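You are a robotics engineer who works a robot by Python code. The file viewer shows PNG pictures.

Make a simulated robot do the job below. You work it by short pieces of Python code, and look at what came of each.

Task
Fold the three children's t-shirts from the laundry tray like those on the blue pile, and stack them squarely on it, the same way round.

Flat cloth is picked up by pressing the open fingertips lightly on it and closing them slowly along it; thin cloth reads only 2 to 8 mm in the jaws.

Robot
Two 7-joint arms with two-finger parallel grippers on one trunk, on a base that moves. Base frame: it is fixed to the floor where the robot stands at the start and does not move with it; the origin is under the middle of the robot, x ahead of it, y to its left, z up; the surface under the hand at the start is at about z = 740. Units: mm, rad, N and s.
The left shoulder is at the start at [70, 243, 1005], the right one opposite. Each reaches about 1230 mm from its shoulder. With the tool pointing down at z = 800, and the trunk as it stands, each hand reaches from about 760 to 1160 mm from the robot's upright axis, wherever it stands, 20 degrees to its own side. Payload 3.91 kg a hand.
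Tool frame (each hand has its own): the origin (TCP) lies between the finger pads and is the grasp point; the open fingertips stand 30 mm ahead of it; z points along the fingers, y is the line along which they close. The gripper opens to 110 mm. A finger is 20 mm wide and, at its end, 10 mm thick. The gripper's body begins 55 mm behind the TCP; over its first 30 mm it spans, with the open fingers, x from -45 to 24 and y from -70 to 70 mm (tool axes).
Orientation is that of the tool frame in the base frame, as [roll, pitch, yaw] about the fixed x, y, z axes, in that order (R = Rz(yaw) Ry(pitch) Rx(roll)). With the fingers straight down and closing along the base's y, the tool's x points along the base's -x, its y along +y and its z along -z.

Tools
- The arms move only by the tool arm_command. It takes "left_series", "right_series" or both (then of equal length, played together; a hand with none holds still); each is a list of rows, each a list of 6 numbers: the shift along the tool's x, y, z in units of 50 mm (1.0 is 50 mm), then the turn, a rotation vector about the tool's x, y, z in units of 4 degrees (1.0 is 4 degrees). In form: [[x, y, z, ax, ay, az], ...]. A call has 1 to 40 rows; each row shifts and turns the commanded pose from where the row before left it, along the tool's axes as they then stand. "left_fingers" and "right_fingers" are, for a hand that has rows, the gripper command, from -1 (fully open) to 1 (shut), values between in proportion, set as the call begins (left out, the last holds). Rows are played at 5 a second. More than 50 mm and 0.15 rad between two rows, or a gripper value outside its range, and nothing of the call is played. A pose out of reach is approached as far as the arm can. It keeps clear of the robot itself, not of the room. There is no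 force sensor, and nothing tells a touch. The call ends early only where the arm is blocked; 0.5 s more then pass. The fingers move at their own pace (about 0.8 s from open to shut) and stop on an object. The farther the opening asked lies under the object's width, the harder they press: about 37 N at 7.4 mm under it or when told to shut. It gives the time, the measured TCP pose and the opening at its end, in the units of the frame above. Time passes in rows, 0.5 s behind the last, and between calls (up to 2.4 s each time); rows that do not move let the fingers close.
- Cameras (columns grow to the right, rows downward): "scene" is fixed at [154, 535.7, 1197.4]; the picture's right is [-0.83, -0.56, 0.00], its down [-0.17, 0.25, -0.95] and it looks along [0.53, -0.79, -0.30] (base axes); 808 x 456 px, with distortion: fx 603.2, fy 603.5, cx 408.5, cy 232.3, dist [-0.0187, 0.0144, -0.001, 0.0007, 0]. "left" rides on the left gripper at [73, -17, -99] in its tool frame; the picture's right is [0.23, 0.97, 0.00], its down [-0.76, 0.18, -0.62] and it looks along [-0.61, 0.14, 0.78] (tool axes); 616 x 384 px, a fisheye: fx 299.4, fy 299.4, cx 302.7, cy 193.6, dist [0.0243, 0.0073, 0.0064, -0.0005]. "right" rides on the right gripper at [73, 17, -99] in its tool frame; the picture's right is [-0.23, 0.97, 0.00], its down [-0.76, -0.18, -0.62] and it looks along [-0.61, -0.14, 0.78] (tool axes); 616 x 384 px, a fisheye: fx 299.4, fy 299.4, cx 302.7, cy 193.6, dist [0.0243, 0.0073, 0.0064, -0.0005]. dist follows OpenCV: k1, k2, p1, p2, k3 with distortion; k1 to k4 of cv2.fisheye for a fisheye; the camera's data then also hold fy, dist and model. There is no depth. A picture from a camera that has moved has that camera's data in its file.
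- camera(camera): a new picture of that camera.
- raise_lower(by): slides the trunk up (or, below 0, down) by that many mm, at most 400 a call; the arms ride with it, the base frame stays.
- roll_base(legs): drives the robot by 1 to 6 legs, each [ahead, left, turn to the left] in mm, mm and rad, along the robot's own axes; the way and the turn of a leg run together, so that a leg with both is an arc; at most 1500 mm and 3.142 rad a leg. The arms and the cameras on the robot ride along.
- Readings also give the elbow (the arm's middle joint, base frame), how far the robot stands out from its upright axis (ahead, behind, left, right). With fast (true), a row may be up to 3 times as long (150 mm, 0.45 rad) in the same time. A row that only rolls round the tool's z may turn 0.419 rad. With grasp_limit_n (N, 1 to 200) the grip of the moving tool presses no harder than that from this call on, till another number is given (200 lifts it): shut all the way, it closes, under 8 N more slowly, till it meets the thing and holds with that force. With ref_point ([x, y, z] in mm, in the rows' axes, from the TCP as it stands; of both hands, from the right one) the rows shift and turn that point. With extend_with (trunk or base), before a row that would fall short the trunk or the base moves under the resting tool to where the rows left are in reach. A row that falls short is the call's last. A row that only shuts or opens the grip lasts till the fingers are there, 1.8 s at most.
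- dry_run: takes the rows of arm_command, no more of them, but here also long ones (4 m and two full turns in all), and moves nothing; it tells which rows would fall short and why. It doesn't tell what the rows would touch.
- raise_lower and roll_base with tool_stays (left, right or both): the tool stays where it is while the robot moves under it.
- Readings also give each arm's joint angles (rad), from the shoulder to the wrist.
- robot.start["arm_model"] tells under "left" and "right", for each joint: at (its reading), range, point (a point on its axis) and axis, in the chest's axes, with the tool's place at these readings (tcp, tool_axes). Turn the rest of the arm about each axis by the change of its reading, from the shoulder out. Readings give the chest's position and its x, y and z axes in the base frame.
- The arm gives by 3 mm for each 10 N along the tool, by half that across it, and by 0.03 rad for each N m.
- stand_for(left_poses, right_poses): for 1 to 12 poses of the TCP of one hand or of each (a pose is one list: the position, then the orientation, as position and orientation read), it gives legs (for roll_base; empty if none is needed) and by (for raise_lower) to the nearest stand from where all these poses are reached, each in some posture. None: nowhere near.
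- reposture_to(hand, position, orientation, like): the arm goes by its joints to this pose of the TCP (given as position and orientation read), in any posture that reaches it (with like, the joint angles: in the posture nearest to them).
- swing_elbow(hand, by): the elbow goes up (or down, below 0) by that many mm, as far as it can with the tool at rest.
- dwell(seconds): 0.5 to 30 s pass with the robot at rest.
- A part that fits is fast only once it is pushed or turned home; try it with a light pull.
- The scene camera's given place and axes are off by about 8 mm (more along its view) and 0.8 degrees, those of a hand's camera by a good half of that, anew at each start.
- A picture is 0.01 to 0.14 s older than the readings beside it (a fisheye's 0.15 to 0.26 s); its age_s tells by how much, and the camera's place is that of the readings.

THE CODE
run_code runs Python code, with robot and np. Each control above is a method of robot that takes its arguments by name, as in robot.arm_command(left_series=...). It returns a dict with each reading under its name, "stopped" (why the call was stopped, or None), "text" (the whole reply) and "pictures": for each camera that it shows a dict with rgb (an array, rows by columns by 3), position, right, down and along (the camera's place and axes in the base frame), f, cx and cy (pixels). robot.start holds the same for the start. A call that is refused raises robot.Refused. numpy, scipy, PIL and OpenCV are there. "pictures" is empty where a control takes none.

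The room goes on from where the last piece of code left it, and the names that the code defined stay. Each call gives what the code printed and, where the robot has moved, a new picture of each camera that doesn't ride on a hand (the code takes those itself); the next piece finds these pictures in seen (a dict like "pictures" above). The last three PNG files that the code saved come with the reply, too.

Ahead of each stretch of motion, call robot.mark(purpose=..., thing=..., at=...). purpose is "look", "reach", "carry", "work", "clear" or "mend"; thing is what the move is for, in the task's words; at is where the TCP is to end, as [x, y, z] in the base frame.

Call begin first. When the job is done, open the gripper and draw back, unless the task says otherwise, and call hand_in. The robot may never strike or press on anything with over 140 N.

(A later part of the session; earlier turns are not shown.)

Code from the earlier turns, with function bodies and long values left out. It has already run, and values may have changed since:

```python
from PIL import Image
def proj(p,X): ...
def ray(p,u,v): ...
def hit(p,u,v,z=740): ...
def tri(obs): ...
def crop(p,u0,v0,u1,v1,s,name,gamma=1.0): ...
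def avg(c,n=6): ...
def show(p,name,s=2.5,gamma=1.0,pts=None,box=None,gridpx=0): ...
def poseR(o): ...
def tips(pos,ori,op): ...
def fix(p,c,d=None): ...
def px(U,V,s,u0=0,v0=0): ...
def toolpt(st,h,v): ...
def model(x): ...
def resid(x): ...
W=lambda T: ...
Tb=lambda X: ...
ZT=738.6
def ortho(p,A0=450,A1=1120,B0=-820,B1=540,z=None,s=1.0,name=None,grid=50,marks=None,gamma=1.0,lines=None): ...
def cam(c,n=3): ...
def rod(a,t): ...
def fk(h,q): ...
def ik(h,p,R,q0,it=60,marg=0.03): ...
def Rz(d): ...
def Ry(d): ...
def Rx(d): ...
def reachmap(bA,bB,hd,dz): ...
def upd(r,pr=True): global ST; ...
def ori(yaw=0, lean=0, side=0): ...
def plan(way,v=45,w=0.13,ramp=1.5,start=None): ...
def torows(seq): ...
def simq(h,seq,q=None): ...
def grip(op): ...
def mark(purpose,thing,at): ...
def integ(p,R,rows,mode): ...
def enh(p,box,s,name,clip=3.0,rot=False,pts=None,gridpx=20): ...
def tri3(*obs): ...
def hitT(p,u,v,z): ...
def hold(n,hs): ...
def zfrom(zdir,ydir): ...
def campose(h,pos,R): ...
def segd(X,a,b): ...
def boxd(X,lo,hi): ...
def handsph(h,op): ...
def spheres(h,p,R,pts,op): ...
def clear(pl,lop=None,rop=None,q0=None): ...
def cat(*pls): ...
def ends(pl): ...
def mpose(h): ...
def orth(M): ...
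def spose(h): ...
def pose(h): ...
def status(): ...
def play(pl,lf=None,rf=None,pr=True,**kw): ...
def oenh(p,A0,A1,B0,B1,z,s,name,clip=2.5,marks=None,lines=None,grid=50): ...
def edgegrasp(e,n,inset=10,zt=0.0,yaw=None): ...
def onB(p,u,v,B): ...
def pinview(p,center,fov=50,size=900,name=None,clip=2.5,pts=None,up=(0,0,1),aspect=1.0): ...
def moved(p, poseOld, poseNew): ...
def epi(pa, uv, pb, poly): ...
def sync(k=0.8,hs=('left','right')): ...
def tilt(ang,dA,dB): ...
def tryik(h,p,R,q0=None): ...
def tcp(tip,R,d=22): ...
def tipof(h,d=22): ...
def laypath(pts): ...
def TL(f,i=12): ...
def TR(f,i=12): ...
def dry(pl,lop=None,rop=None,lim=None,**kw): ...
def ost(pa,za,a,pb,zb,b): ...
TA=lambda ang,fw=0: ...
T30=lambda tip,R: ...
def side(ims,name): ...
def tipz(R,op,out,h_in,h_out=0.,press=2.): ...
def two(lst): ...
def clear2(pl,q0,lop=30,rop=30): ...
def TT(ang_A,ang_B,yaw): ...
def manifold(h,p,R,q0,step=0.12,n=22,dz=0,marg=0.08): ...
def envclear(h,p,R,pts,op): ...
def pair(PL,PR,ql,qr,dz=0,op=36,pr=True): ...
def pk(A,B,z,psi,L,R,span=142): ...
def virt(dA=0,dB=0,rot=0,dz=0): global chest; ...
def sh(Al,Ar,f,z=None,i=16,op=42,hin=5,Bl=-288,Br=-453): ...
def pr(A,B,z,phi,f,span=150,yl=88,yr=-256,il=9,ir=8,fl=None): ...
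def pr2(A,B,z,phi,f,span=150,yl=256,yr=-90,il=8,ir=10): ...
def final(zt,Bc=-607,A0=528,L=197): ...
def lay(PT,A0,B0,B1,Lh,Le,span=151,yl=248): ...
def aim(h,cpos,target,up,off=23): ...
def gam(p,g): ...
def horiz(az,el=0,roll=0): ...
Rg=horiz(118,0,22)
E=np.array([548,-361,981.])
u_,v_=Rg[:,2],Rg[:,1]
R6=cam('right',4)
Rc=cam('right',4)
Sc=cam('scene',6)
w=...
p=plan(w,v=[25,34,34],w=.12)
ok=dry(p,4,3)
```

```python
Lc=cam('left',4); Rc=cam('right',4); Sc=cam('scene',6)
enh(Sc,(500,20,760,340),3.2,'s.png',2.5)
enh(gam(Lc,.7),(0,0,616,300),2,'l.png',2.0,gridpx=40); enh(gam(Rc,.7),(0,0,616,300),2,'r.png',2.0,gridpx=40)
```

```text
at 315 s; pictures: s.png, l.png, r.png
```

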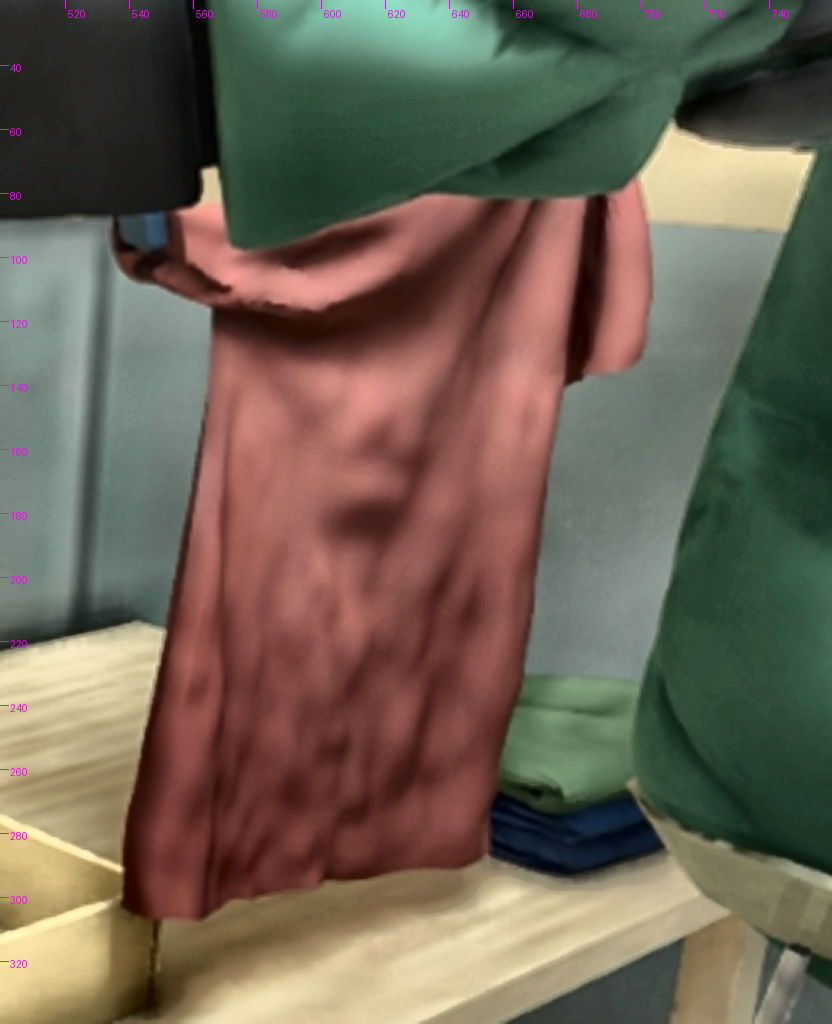

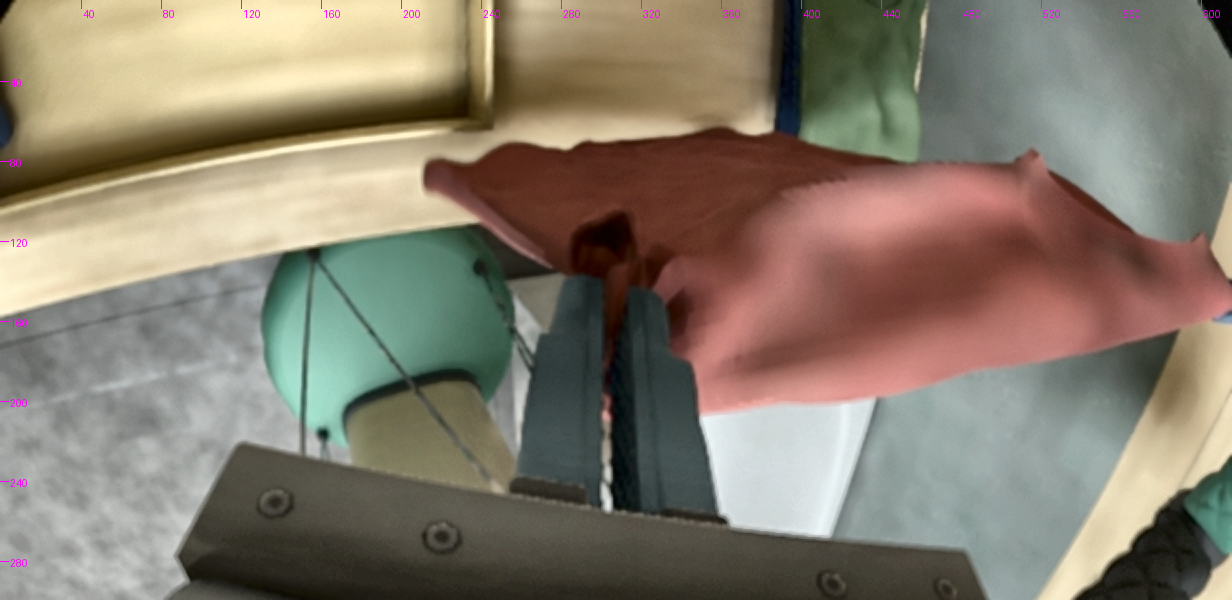

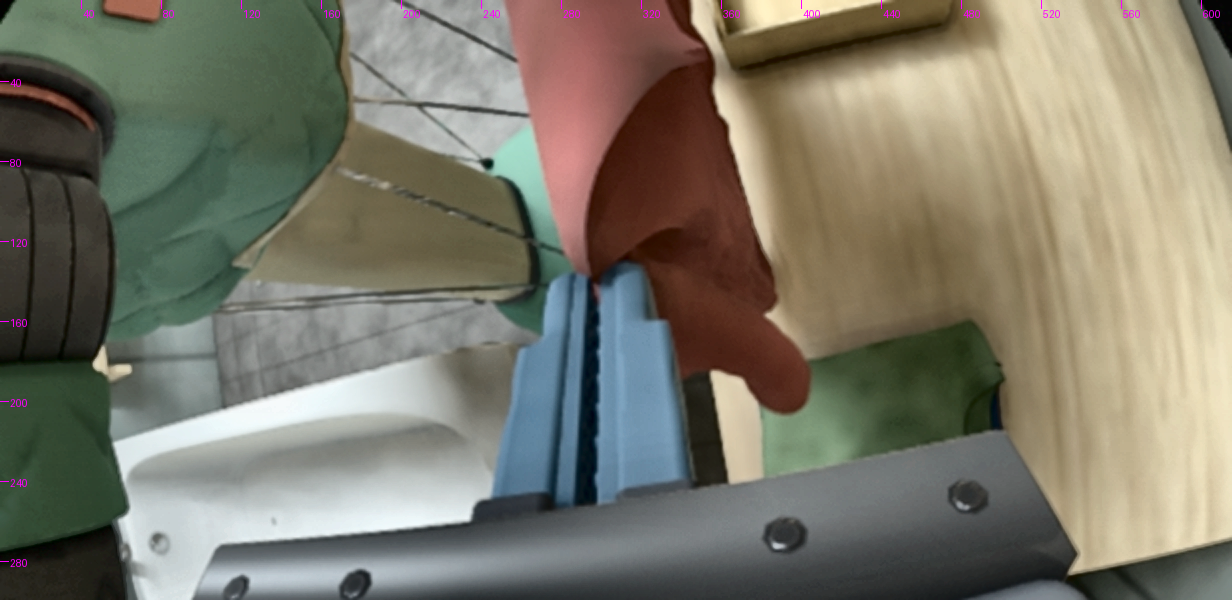

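```python
print('hem left',epi(Sc,(538,301),Lc,[(212,85),(225,80),(260,72),(300,70)]),tri3((Sc,538,300),(Lc,212,87)))
print('hem right',tri3((Sc,652,287),(Rc,387,150)))
print('tips',tri3((Lc,517,76),(Rc,352,27)))
def lay2(pts): return two([(T30(a,Ra),T30(b,Rb)) for a,Ra,b,Rb in pts])
L=[([535,-140,1105],TT(2,-25,170),[532,-490,1178],TT(-14,36,-95)),
   ([590,-140,1045],TT(10,-22,170),[590,-490,1115],TT(-2,30,-95)),
   ([740,-140,900],TT(14,-18,170),[745,-490,965],TT(10,20,-95)),
   ([860,-140,800],TT(10,-16,170),[885,-490,845],TT(10,12,-95)),
   ([898,-140,762],TT(6,-14,170),[962,-490,765],TT(0,8,-95))]
p=plan(lay2(L),v=[25,36,38,34,24]); ok=dry(p,4,3)
```

```text
hem left (array([ 542.6, -133.1,  825.2]), 1.6, array([212.,  85.])) (array([ 540.8, -131.9,  827.9]), array([2.5, 2.5]))
hem right (array([ 549.4, -459.6,  770.1]), array([5.2, 5.2]))
tips (array([ 591.1, -379.1, 1118.3]), array([10.2, 10.2]))
22 rows; ikerr {'left': 0.001, 'right': 0.001} {'l:towel': (91, 19), 'l:tray': (23, 15), 'l:tipZ': (20, 22), 'r:rwall': (117, 2), 'r:tipZ': (25, 22)}
  q {'left': [1.1, 0.39, -1.45, 1.5, -1.96, 1.21, 0.84], 'right': [1.23, 0.94, -1.59, 1.43, -1.61, 1.17, -0.92]}
   every row is in reach
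at 315 s; pictures: scene
```

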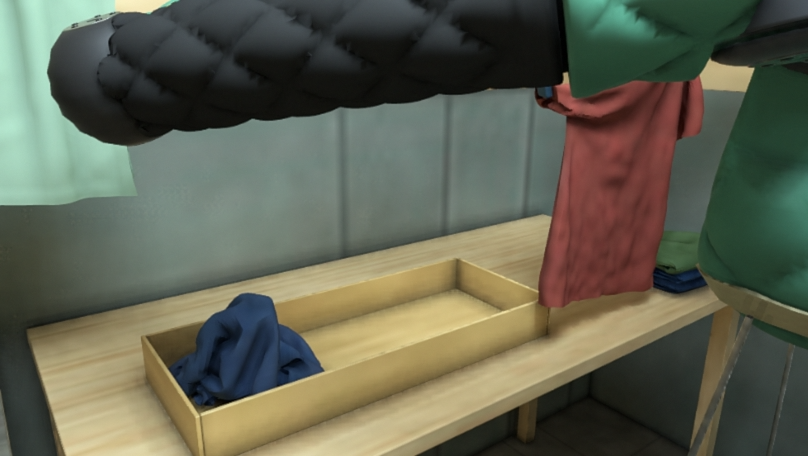

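```python
sync()
p=plan(lay2([([540,-128,1072],TT(-6,-22,170),[537,-462,1200],TT(-22,38,-95))]),v=22); ok=dry(p,4,3)
if ok:
    mark('carry','red t-shirt, lay it flat face down',[960,-462,790]); play(p)
```

```text
5 rows; ikerr {'left': 0.0, 'right': 0.001} {'l:towel': (108, 1), 'r:rwall': (118, 1)}
  q {'left': [1.23, 0.62, -1.2, 2.4, -1.56, 1.49, 1.46], 'right': [1.5, 1.64, -1.28, 2.32, -0.68, 1.51, -0.66]}
   every row is in reach
t 316.9 stopped None
  left [ 542.8 -117.5 1099. ] dev [-0.2 -0.8 -0.7] [0.1 0.1 0.1] open 4.5 elbow [ 559.  431. 1119.] q [ 1.24  0.61 -1.18  2.42 -1.55  1.5   1.49]
  right [ 547.4 -480.1 1222.6] dev [-0.  -0.1  1. ] [0.  0.1 0.1] open 1.8 elbow [ 235. -912. 1266.] q [ 1.49  1.65 -1.24  2.33 -0.66  1.52 -0.64]
at 317 s; pictures: scene
```

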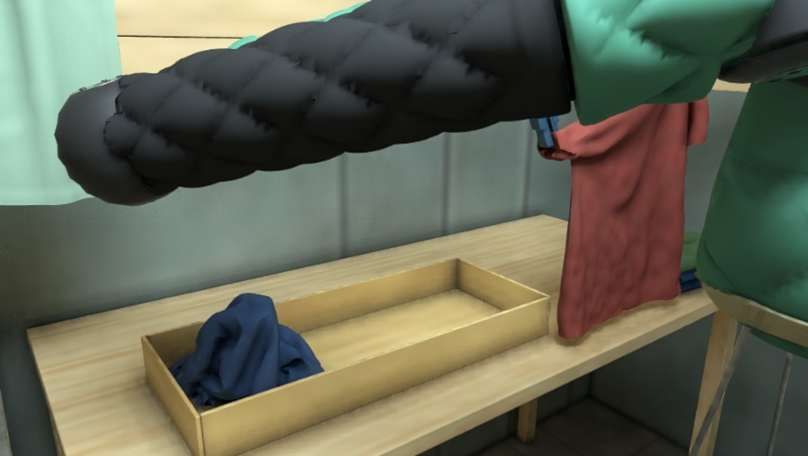

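```python
Lc=cam('left',4); Rc=cam('right',4); Sc=cam('scene',6)
enh(Sc,(500,80,720,350),4,'s.png',2.5)
enh(gam(Lc,.7),(0,0,616,300),2,'l.png',2.0,gridpx=40); enh(gam(Rc,.7),(0,0,616,300),2,'r.png',2.0,gridpx=40)
```

```text
at 318 s; pictures: s.png, l.png, r.png
```

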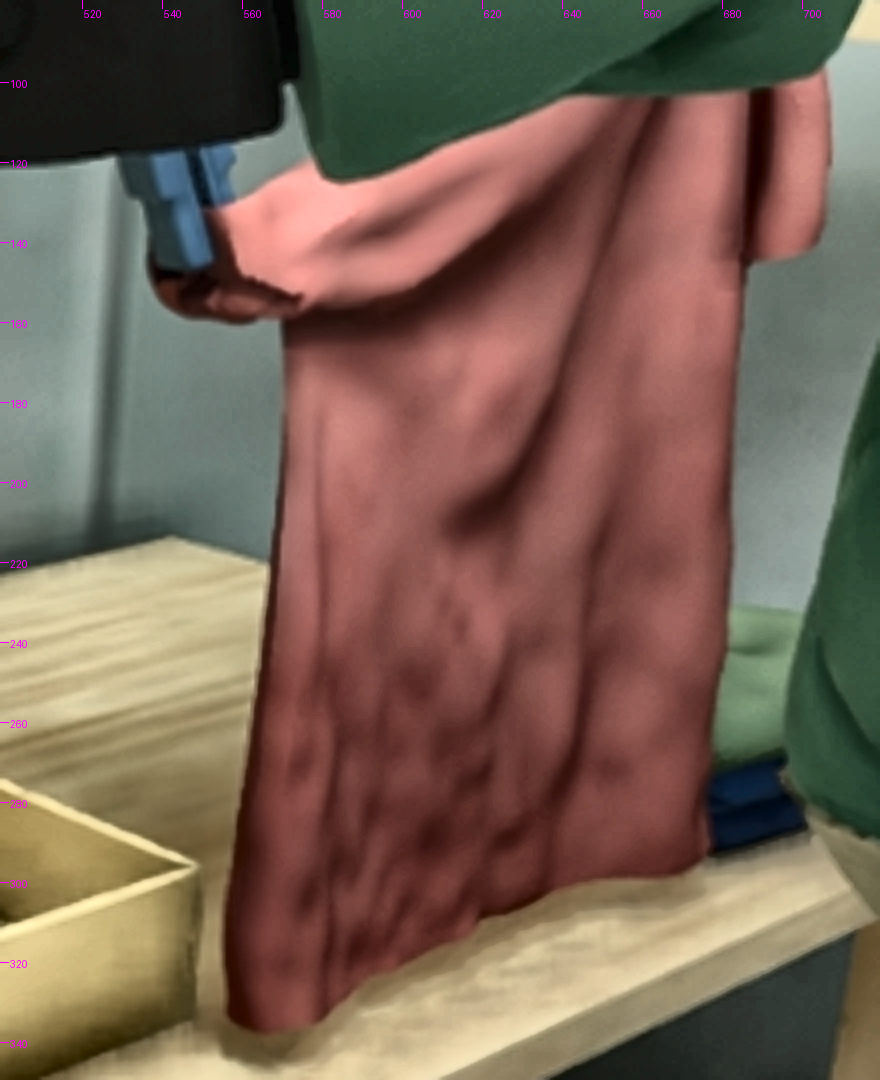

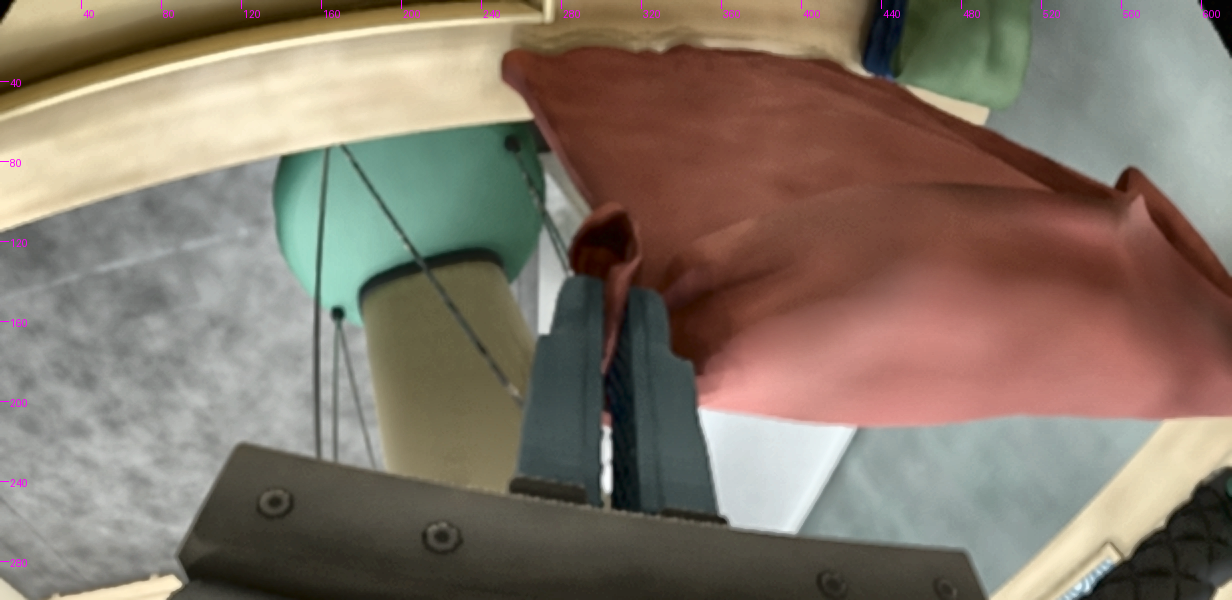

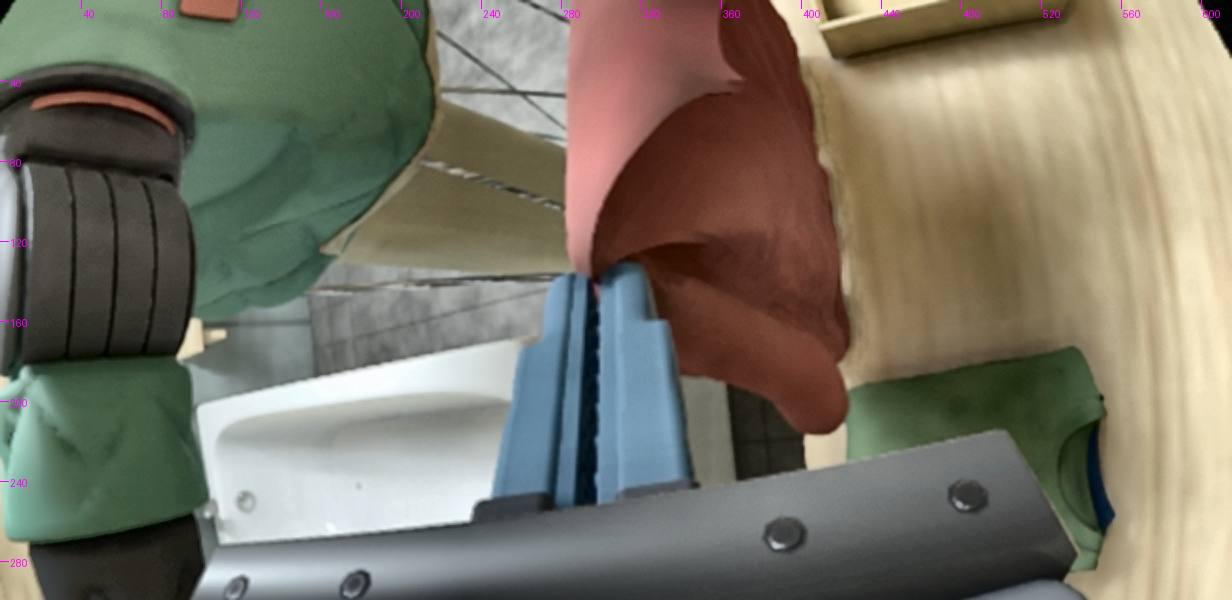

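```python
sync()
L=[([548,-128,1056],TT(-4,-22,170),[545,-462,1184],TT(-20,38,-95)),
   ([640,-128,972],TT(6,-20,170),[640,-464,1096],TT(-4,30,-95)),
   ([790,-130,852],TT(10,-16,170),[800,-466,955],TT(8,20,-95)),
   ([880,-132,824],TT(8,-14,170),[982,-468,850],TT(12,12,-95)),
   ([862,-135,790],TT(2,-14,170),[982,-468,806],TT(8,10,-95)),
   ([838,-138,762],TT(-4,-14,170),[962,-468,772],TT(2,10,-95))]
p=plan(lay2(L),v=[22,34,36,34,24,20]); ok=dry(p,4,3)
print([round(np.linalg.norm((a[0]+30*a[1][:,2])-(b[0]+30*b[1][:,2]))) for a,b in zip(p['left'],p['right'])])
if ok:
    play(p)
    Lc=cam('left',4); Rc=cam('right',4); Sc=cam('scene',6)
    enh(Sc,(380,190,700,350),3.6,'s.png',2.5)
    enh(gam(Lc,.8),(0,0,616,300),2,'l.png',2.0,gridpx=40); enh(gam(Rc,.8),(0,0,616,300),2,'r.png',2.0,gridpx=40)
```

```text
22 rows; ikerr {'left': 0.001, 'right': 0.0} {'l:towel': (82, 17), 'l:tray': (21, 22), 'l:tipZ': (21, 22), 'r:back': (58, 20), 'r:tipZ': (32, 22)}
  q {'left': [1.07, 0.41, -1.42, 1.57, -1.84, 1.34, 0.85], 'right': [1.21, 0.95, -1.54, 1.47, -1.63, 1.16, -0.89]}
   every row is in reach
[358, 358, 358, 358, 358, 358, 358, 358, 358, 357, 355, 352, 349, 348, 348, 349, 351, 352, 352, 353, 355, 354, 353]
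t 323.1 stopped None
  left [ 840.  -130.   791.2] dev [-0.1  0.8  0.2] [-0.1  0.1  0.1] open 4.5 elbow [ 574.  337. 1020.] q [ 1.07  0.42 -1.42  1.61 -1.85  1.34  0.87]
  right [ 961.8 -474.1  799.8] dev [ 0.8 -0.9 -1.7] [ 0.2 -0.1 -0.2] open 1.8 elbow [ 545. -767. 1143.] q [ 1.22  0.97 -1.55  1.51 -1.64  1.15 -0.87]
at 323 s; pictures: scene, s.png, l.png, r.png
```

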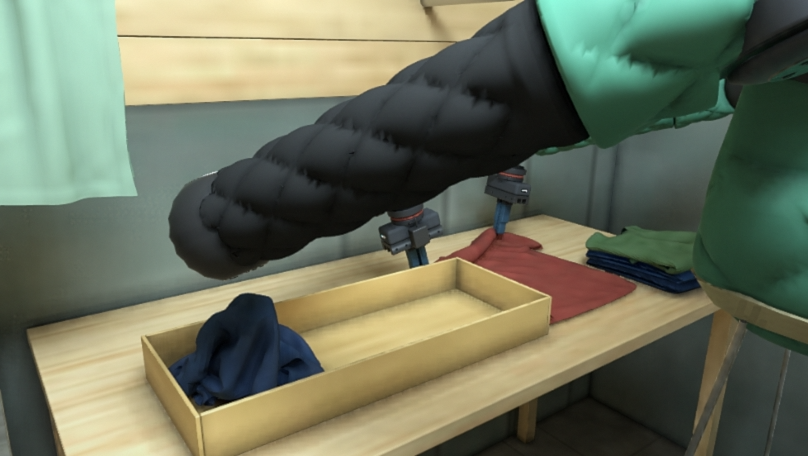

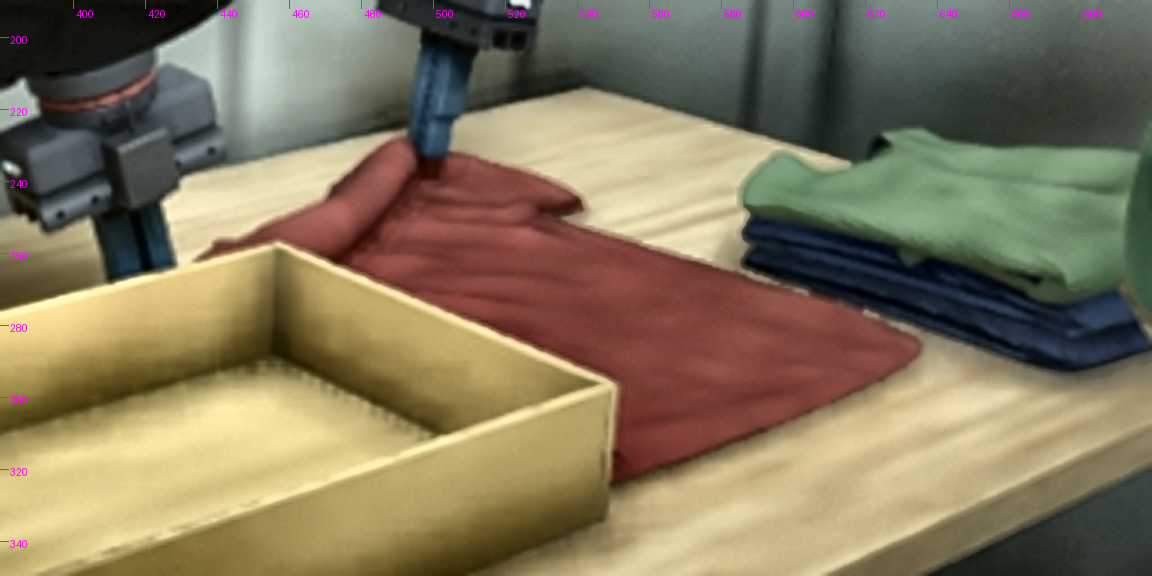

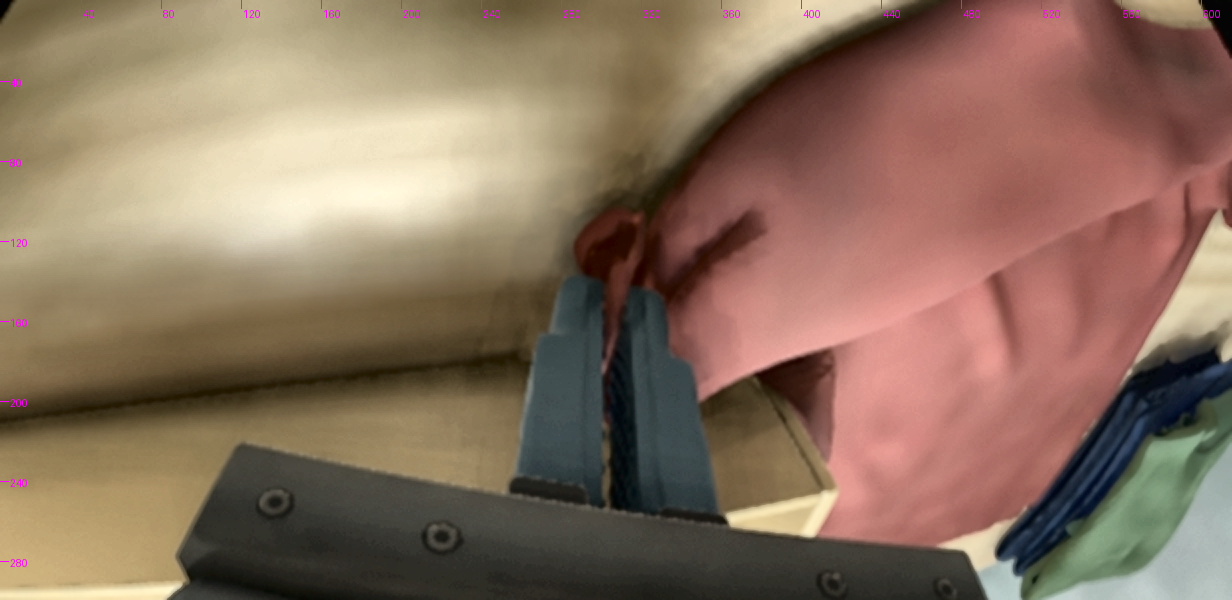

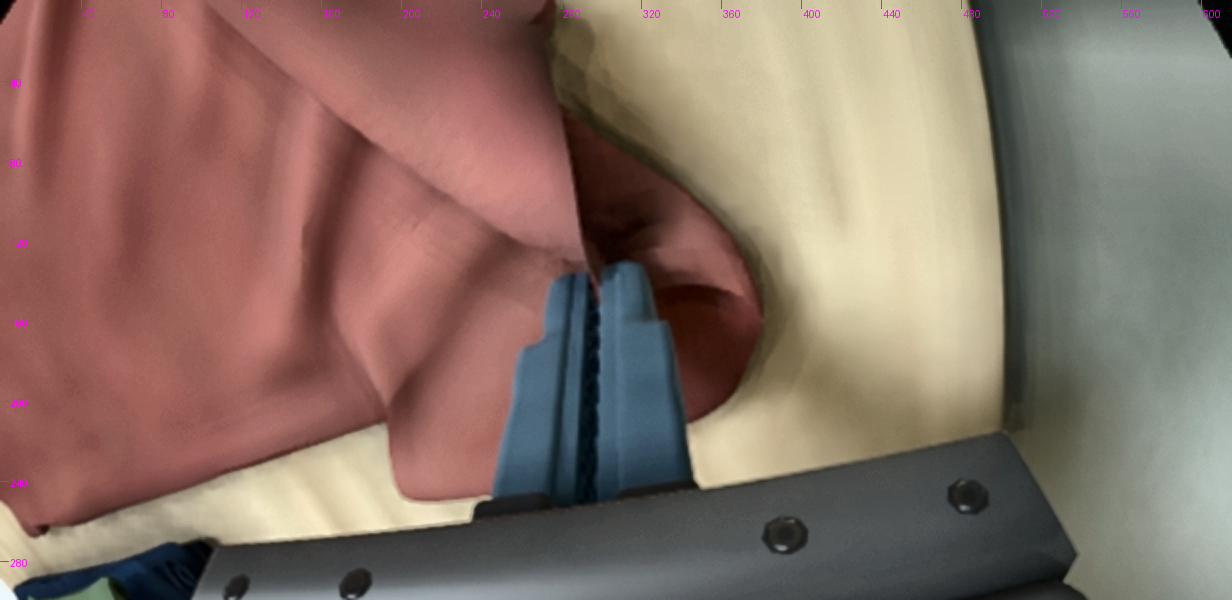

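```python
sync(hs=('left',))
p=cat(hold(2,['left']),plan({'left':[T30([842,-135,800],TT(-3,-12,170)),T30([880,-190,870],TT(0,-6,150)),T30([905,-240,900],TT(0,-6,125))]},v=[25,36,36])); assert dry(p,36,3)
mark('reach','red t-shirt, left shoulder',T30([930,-240,745],ori(120))[0])
play(p,lf=36)
Lc=cam('left',6); Rc=cam('right',6); Sc=cam('scene',6)
enh(gam(Lc,.8),(0,0,616,300),2,'l.png',2.0,gridpx=40)
side([oenh(Lc,740,1100,-600,-80,10,1.9,None)],'o.png')
enh(Sc,(380,190,600,300),5,'s.png',2.5)
```

```text
12 rows; ikerr {'left': 0.001, 'right': 0.0} {'l:rail': (110, 12), 'l:towel': (73, 6), 'l:tray': (17, 1), 'l:tipZ': (17, 1)}
  q {'left': [1.31, 0.19, -1.47, 1.43, -1.79, 1.49, 0.17]}
   every row is in reach
t 326.4 stopped None
  left [ 904.2 -237.6  928.6] dev [-0.8 -0.7 -1.2] [ 0.  -0.2 -0. ] open 35.7 elbow [ 658.  227. 1124.] q [ 1.31  0.2  -1.46  1.46 -1.8   1.49  0.19]
  right [ 962.7 -472.5  800.4] dev [ 1.8  0.7 -1.1] [ 0.2 -0.1 -0.2] open 1.8 elbow [ 546. -766. 1140.] q [ 1.22  0.97 -1.55  1.51 -1.64  1.15 -0.86]
at 326 s; pictures: scene, l.png, o.png, s.png
```

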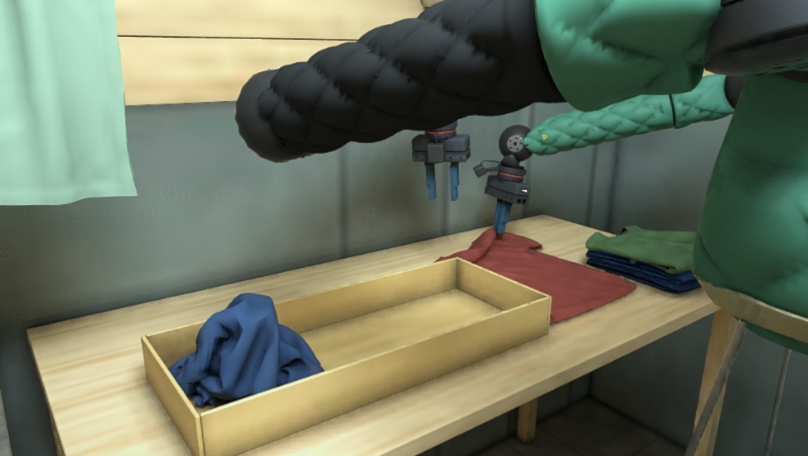

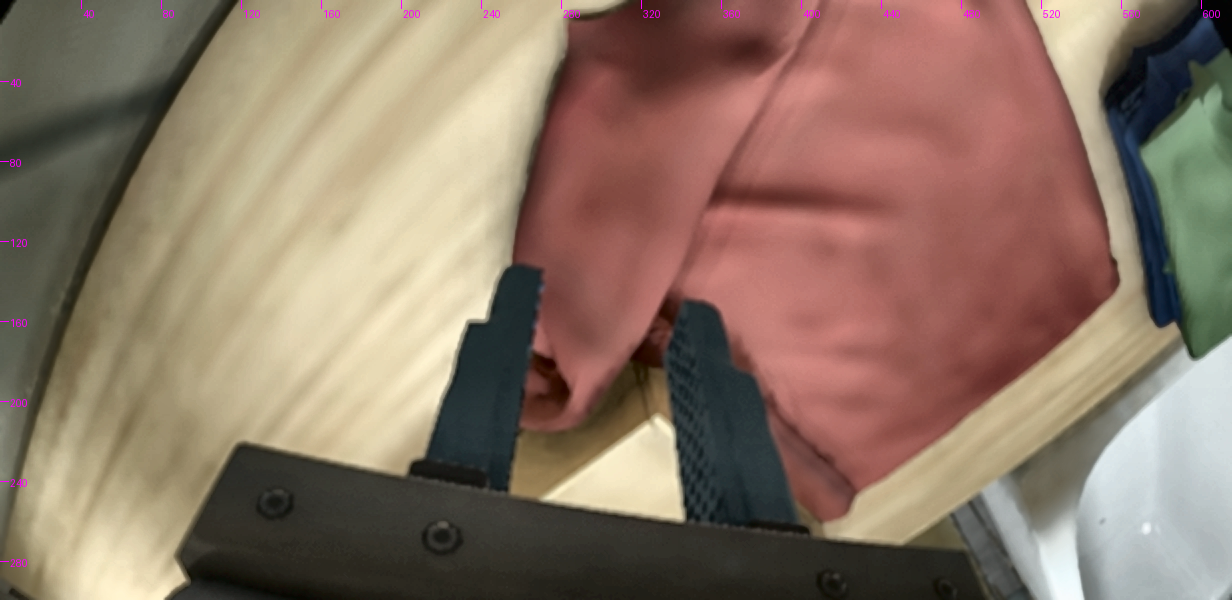

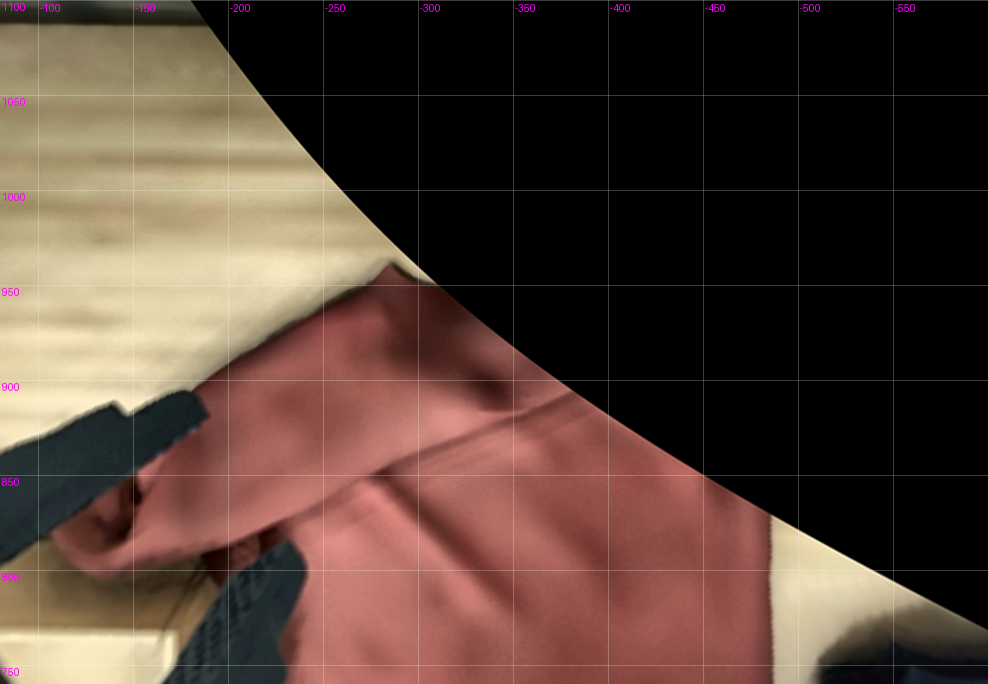

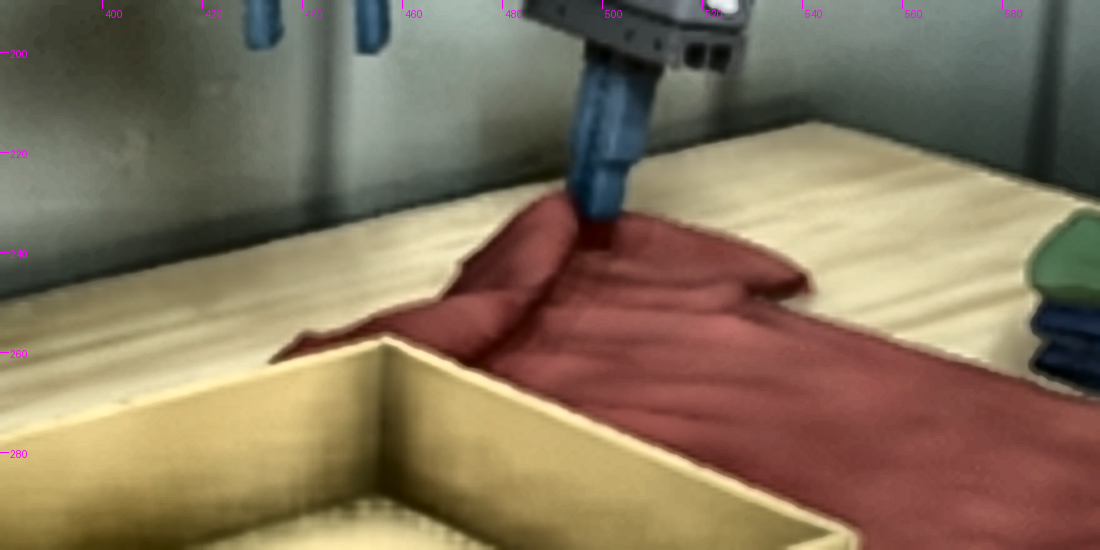

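```python
print('hem',[hitT(Lc,u,v,ZT+3).round(0).tolist() for u,v in((558,142),(490,196),(428,247),(410,260))],[hitT(Sc,u,v,ZT+3).round(0).tolist() for u,v in((636,286),(549,324))])
print('seam',[hitT(Lc,u,v,ZT+6).round(0).tolist() for u,v in((283,10),(281,30),(270,60),(262,95),(256,130))])
oenh(Lc,520,900,-560,-120,6,2.4,'o.png')
sync(hs=('left',))
RLs=ori(118); g=np.array([913,-225,ZT+1.5])
p=plan({'left':[T30([912,-226,790],RLs),T30(g,RLs)]},v=[38,20]); assert dry(p,34,3)
play(p,lf=34); L1=cam('left',3)
play(hold(2,['left']),lf=0); L2=cam('left',3)
side([enh(L1,(200,40,400,240),3,None,2.0),enh(L2,(200,40,400,240),3,None,2.0)],'l.png')
```

```text
hem [[601.0, -487.0, 742.0], [603.0, -349.0, 742.0], [590.0, -229.0, 742.0], [588.0, -194.0, 742.0]] [[605.0, -508.0, 742.0], [591.0, -223.0, 742.0]]
seam [[961.0, -284.0, 745.0], [949.0, -270.0, 745.0], [935.0, -243.0, 745.0], [916.0, -212.0, 745.0], [894.0, -181.0, 745.0]]
7 rows; ikerr {'left': 0.001, 'right': 0.0} {'l:towel': (112, 1), 'l:tray': (42, 7), 'l:tipZ': (1, 7)}
  q {'left': [1.2, 0.13, -1.59, 1.26, -1.9, 1.39, -0.01]}
   every row is in reach
t 328.2 stopped None
  left [ 913.  -226.2  774.7] dev [-0.  -1.2  4.6] [ 0.2  0.2 -0.1] open 33.4 elbow [ 642.  192. 1069.] q [ 1.21  0.14 -1.6   1.29 -1.9   1.4   0.01]
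  right [ 961.9 -473.8  800. ] dev [ 0.9 -0.6 -1.5] [ 0.1 -0.2 -0.2] open 1.8 elbow [ 546. -766. 1140.] q [ 1.22  0.97 -1.55  1.51 -1.64  1.15 -0.86]
t 329.2 stopped None
  left [ 913.2 -227.3  773.1] dev [ 0.2 -2.3  3. ] [-0.1 -0.2  0.1] open 2.1 elbow [ 643.  192. 1067.] q [ 1.21  0.14 -1.6   1.29 -1.91  1.39  0.01]
  right [ 962.1 -473.9  799.6] dev [ 1.2 -0.7 -1.9] [ 0.1 -0.2 -0.2] open 1.8 elbow [ 546. -766. 1140.] q [ 1.22  0.97 -1.55  1.51 -1.64  1.15 -0.86]
at 329 s; pictures: scene, o.png, l.png
```

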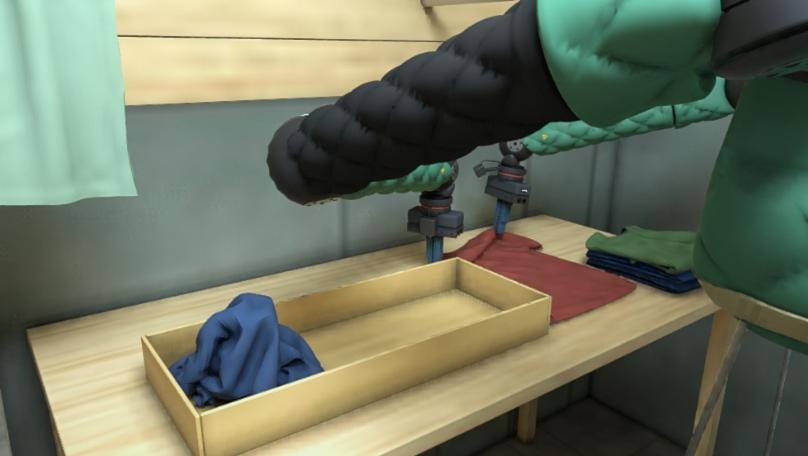

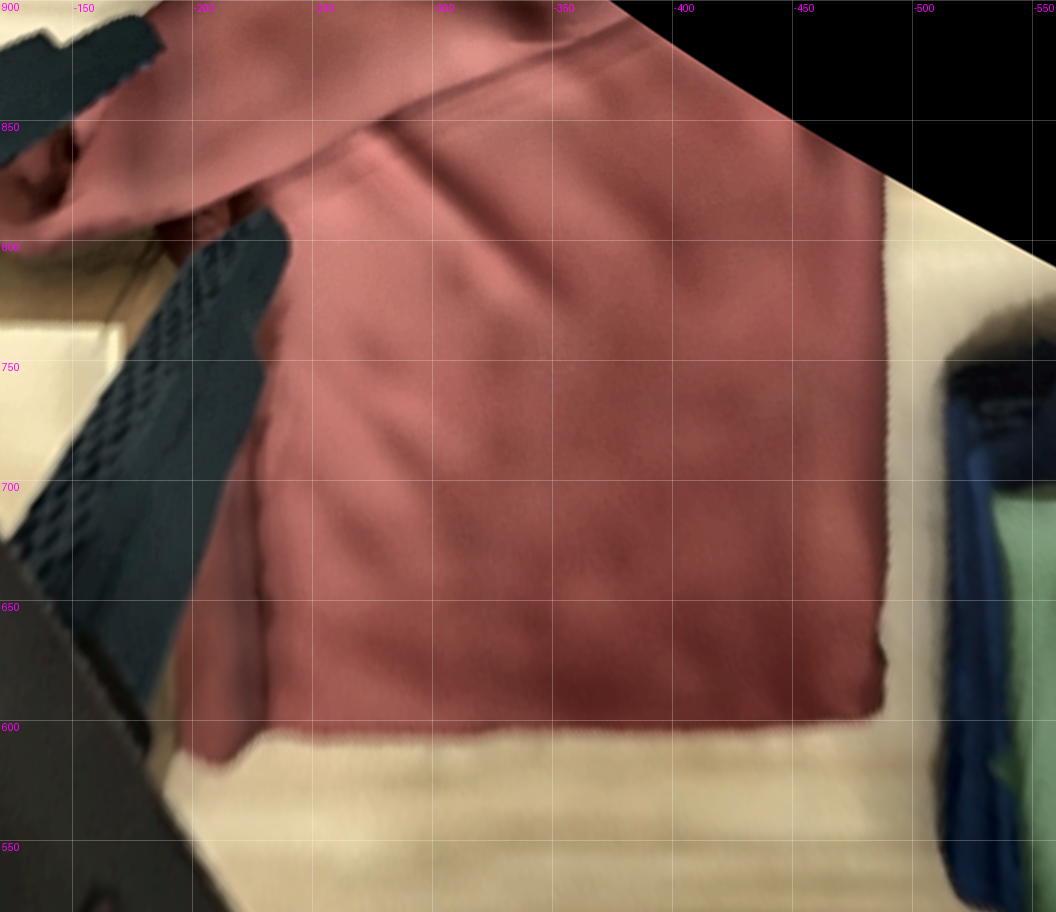

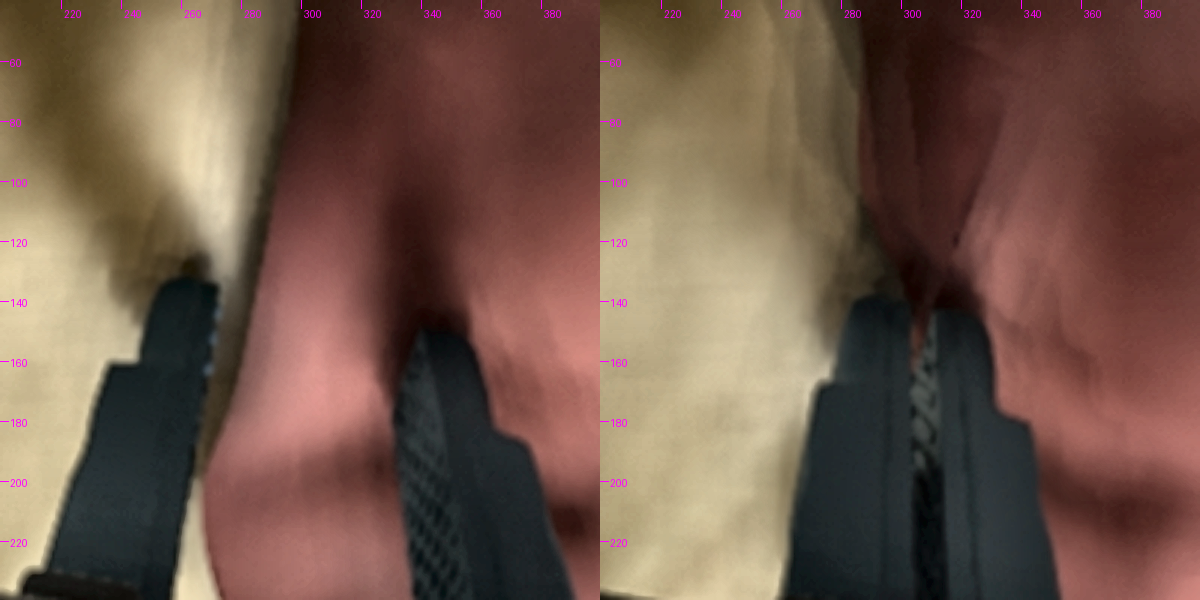

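```python
import inspect
status()
```

```text
t 329.2 stopped None
  left [ 913.2 -227.3  773.1] dev [ 0.2 -2.3  3. ] [-0.1 -0.2  0.1] open 2.1 elbow [ 643.  192. 1067.] q [ 1.21  0.14 -1.6   1.29 -1.91  1.39  0.01]
  right [ 962.1 -473.9  799.6] dev [ 1.2 -0.7 -1.9] [ 0.1 -0.2 -0.2] open 1.8 elbow [ 546. -766. 1140.] q [ 1.22  0.97 -1.55  1.51 -1.64  1.15 -0.86]
at 329 s; pictures: none, as the robot has not moved
```

```python
S0=cam('scene','/tmp/s0.png'); L0=cam('left','/tmp/l0.png'); R0=cam('right','/tmp/r0.png')
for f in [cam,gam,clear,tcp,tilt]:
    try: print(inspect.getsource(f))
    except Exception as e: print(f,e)
```

```text
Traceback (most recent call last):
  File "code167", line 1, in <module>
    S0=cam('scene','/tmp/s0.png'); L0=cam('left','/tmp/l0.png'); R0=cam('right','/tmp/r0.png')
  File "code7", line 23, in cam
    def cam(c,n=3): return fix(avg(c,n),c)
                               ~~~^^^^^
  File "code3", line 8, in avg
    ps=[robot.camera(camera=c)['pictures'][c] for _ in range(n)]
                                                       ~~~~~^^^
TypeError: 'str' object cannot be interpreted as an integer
at 329 s; pictures: none, as the robot has not moved
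```

```python
S0=cam('scene'); L0=cam('left'); R0=cam('right')
Image.fromarray(S0['rgb']).resize((1616,912),Image.LANCZOS).save('/tmp/s0.png')
Image.fromarray(L0['rgb']).resize((1232,768),Image.LANCZOS).save('/tmp/l0.png')
Image.fromarray(R0['rgb']).resize((1232,768),Image.LANCZOS).save('/tmp/r0.png')
```

```text
at 329 s; pictures: s0.png, l0.png, r0.png
```

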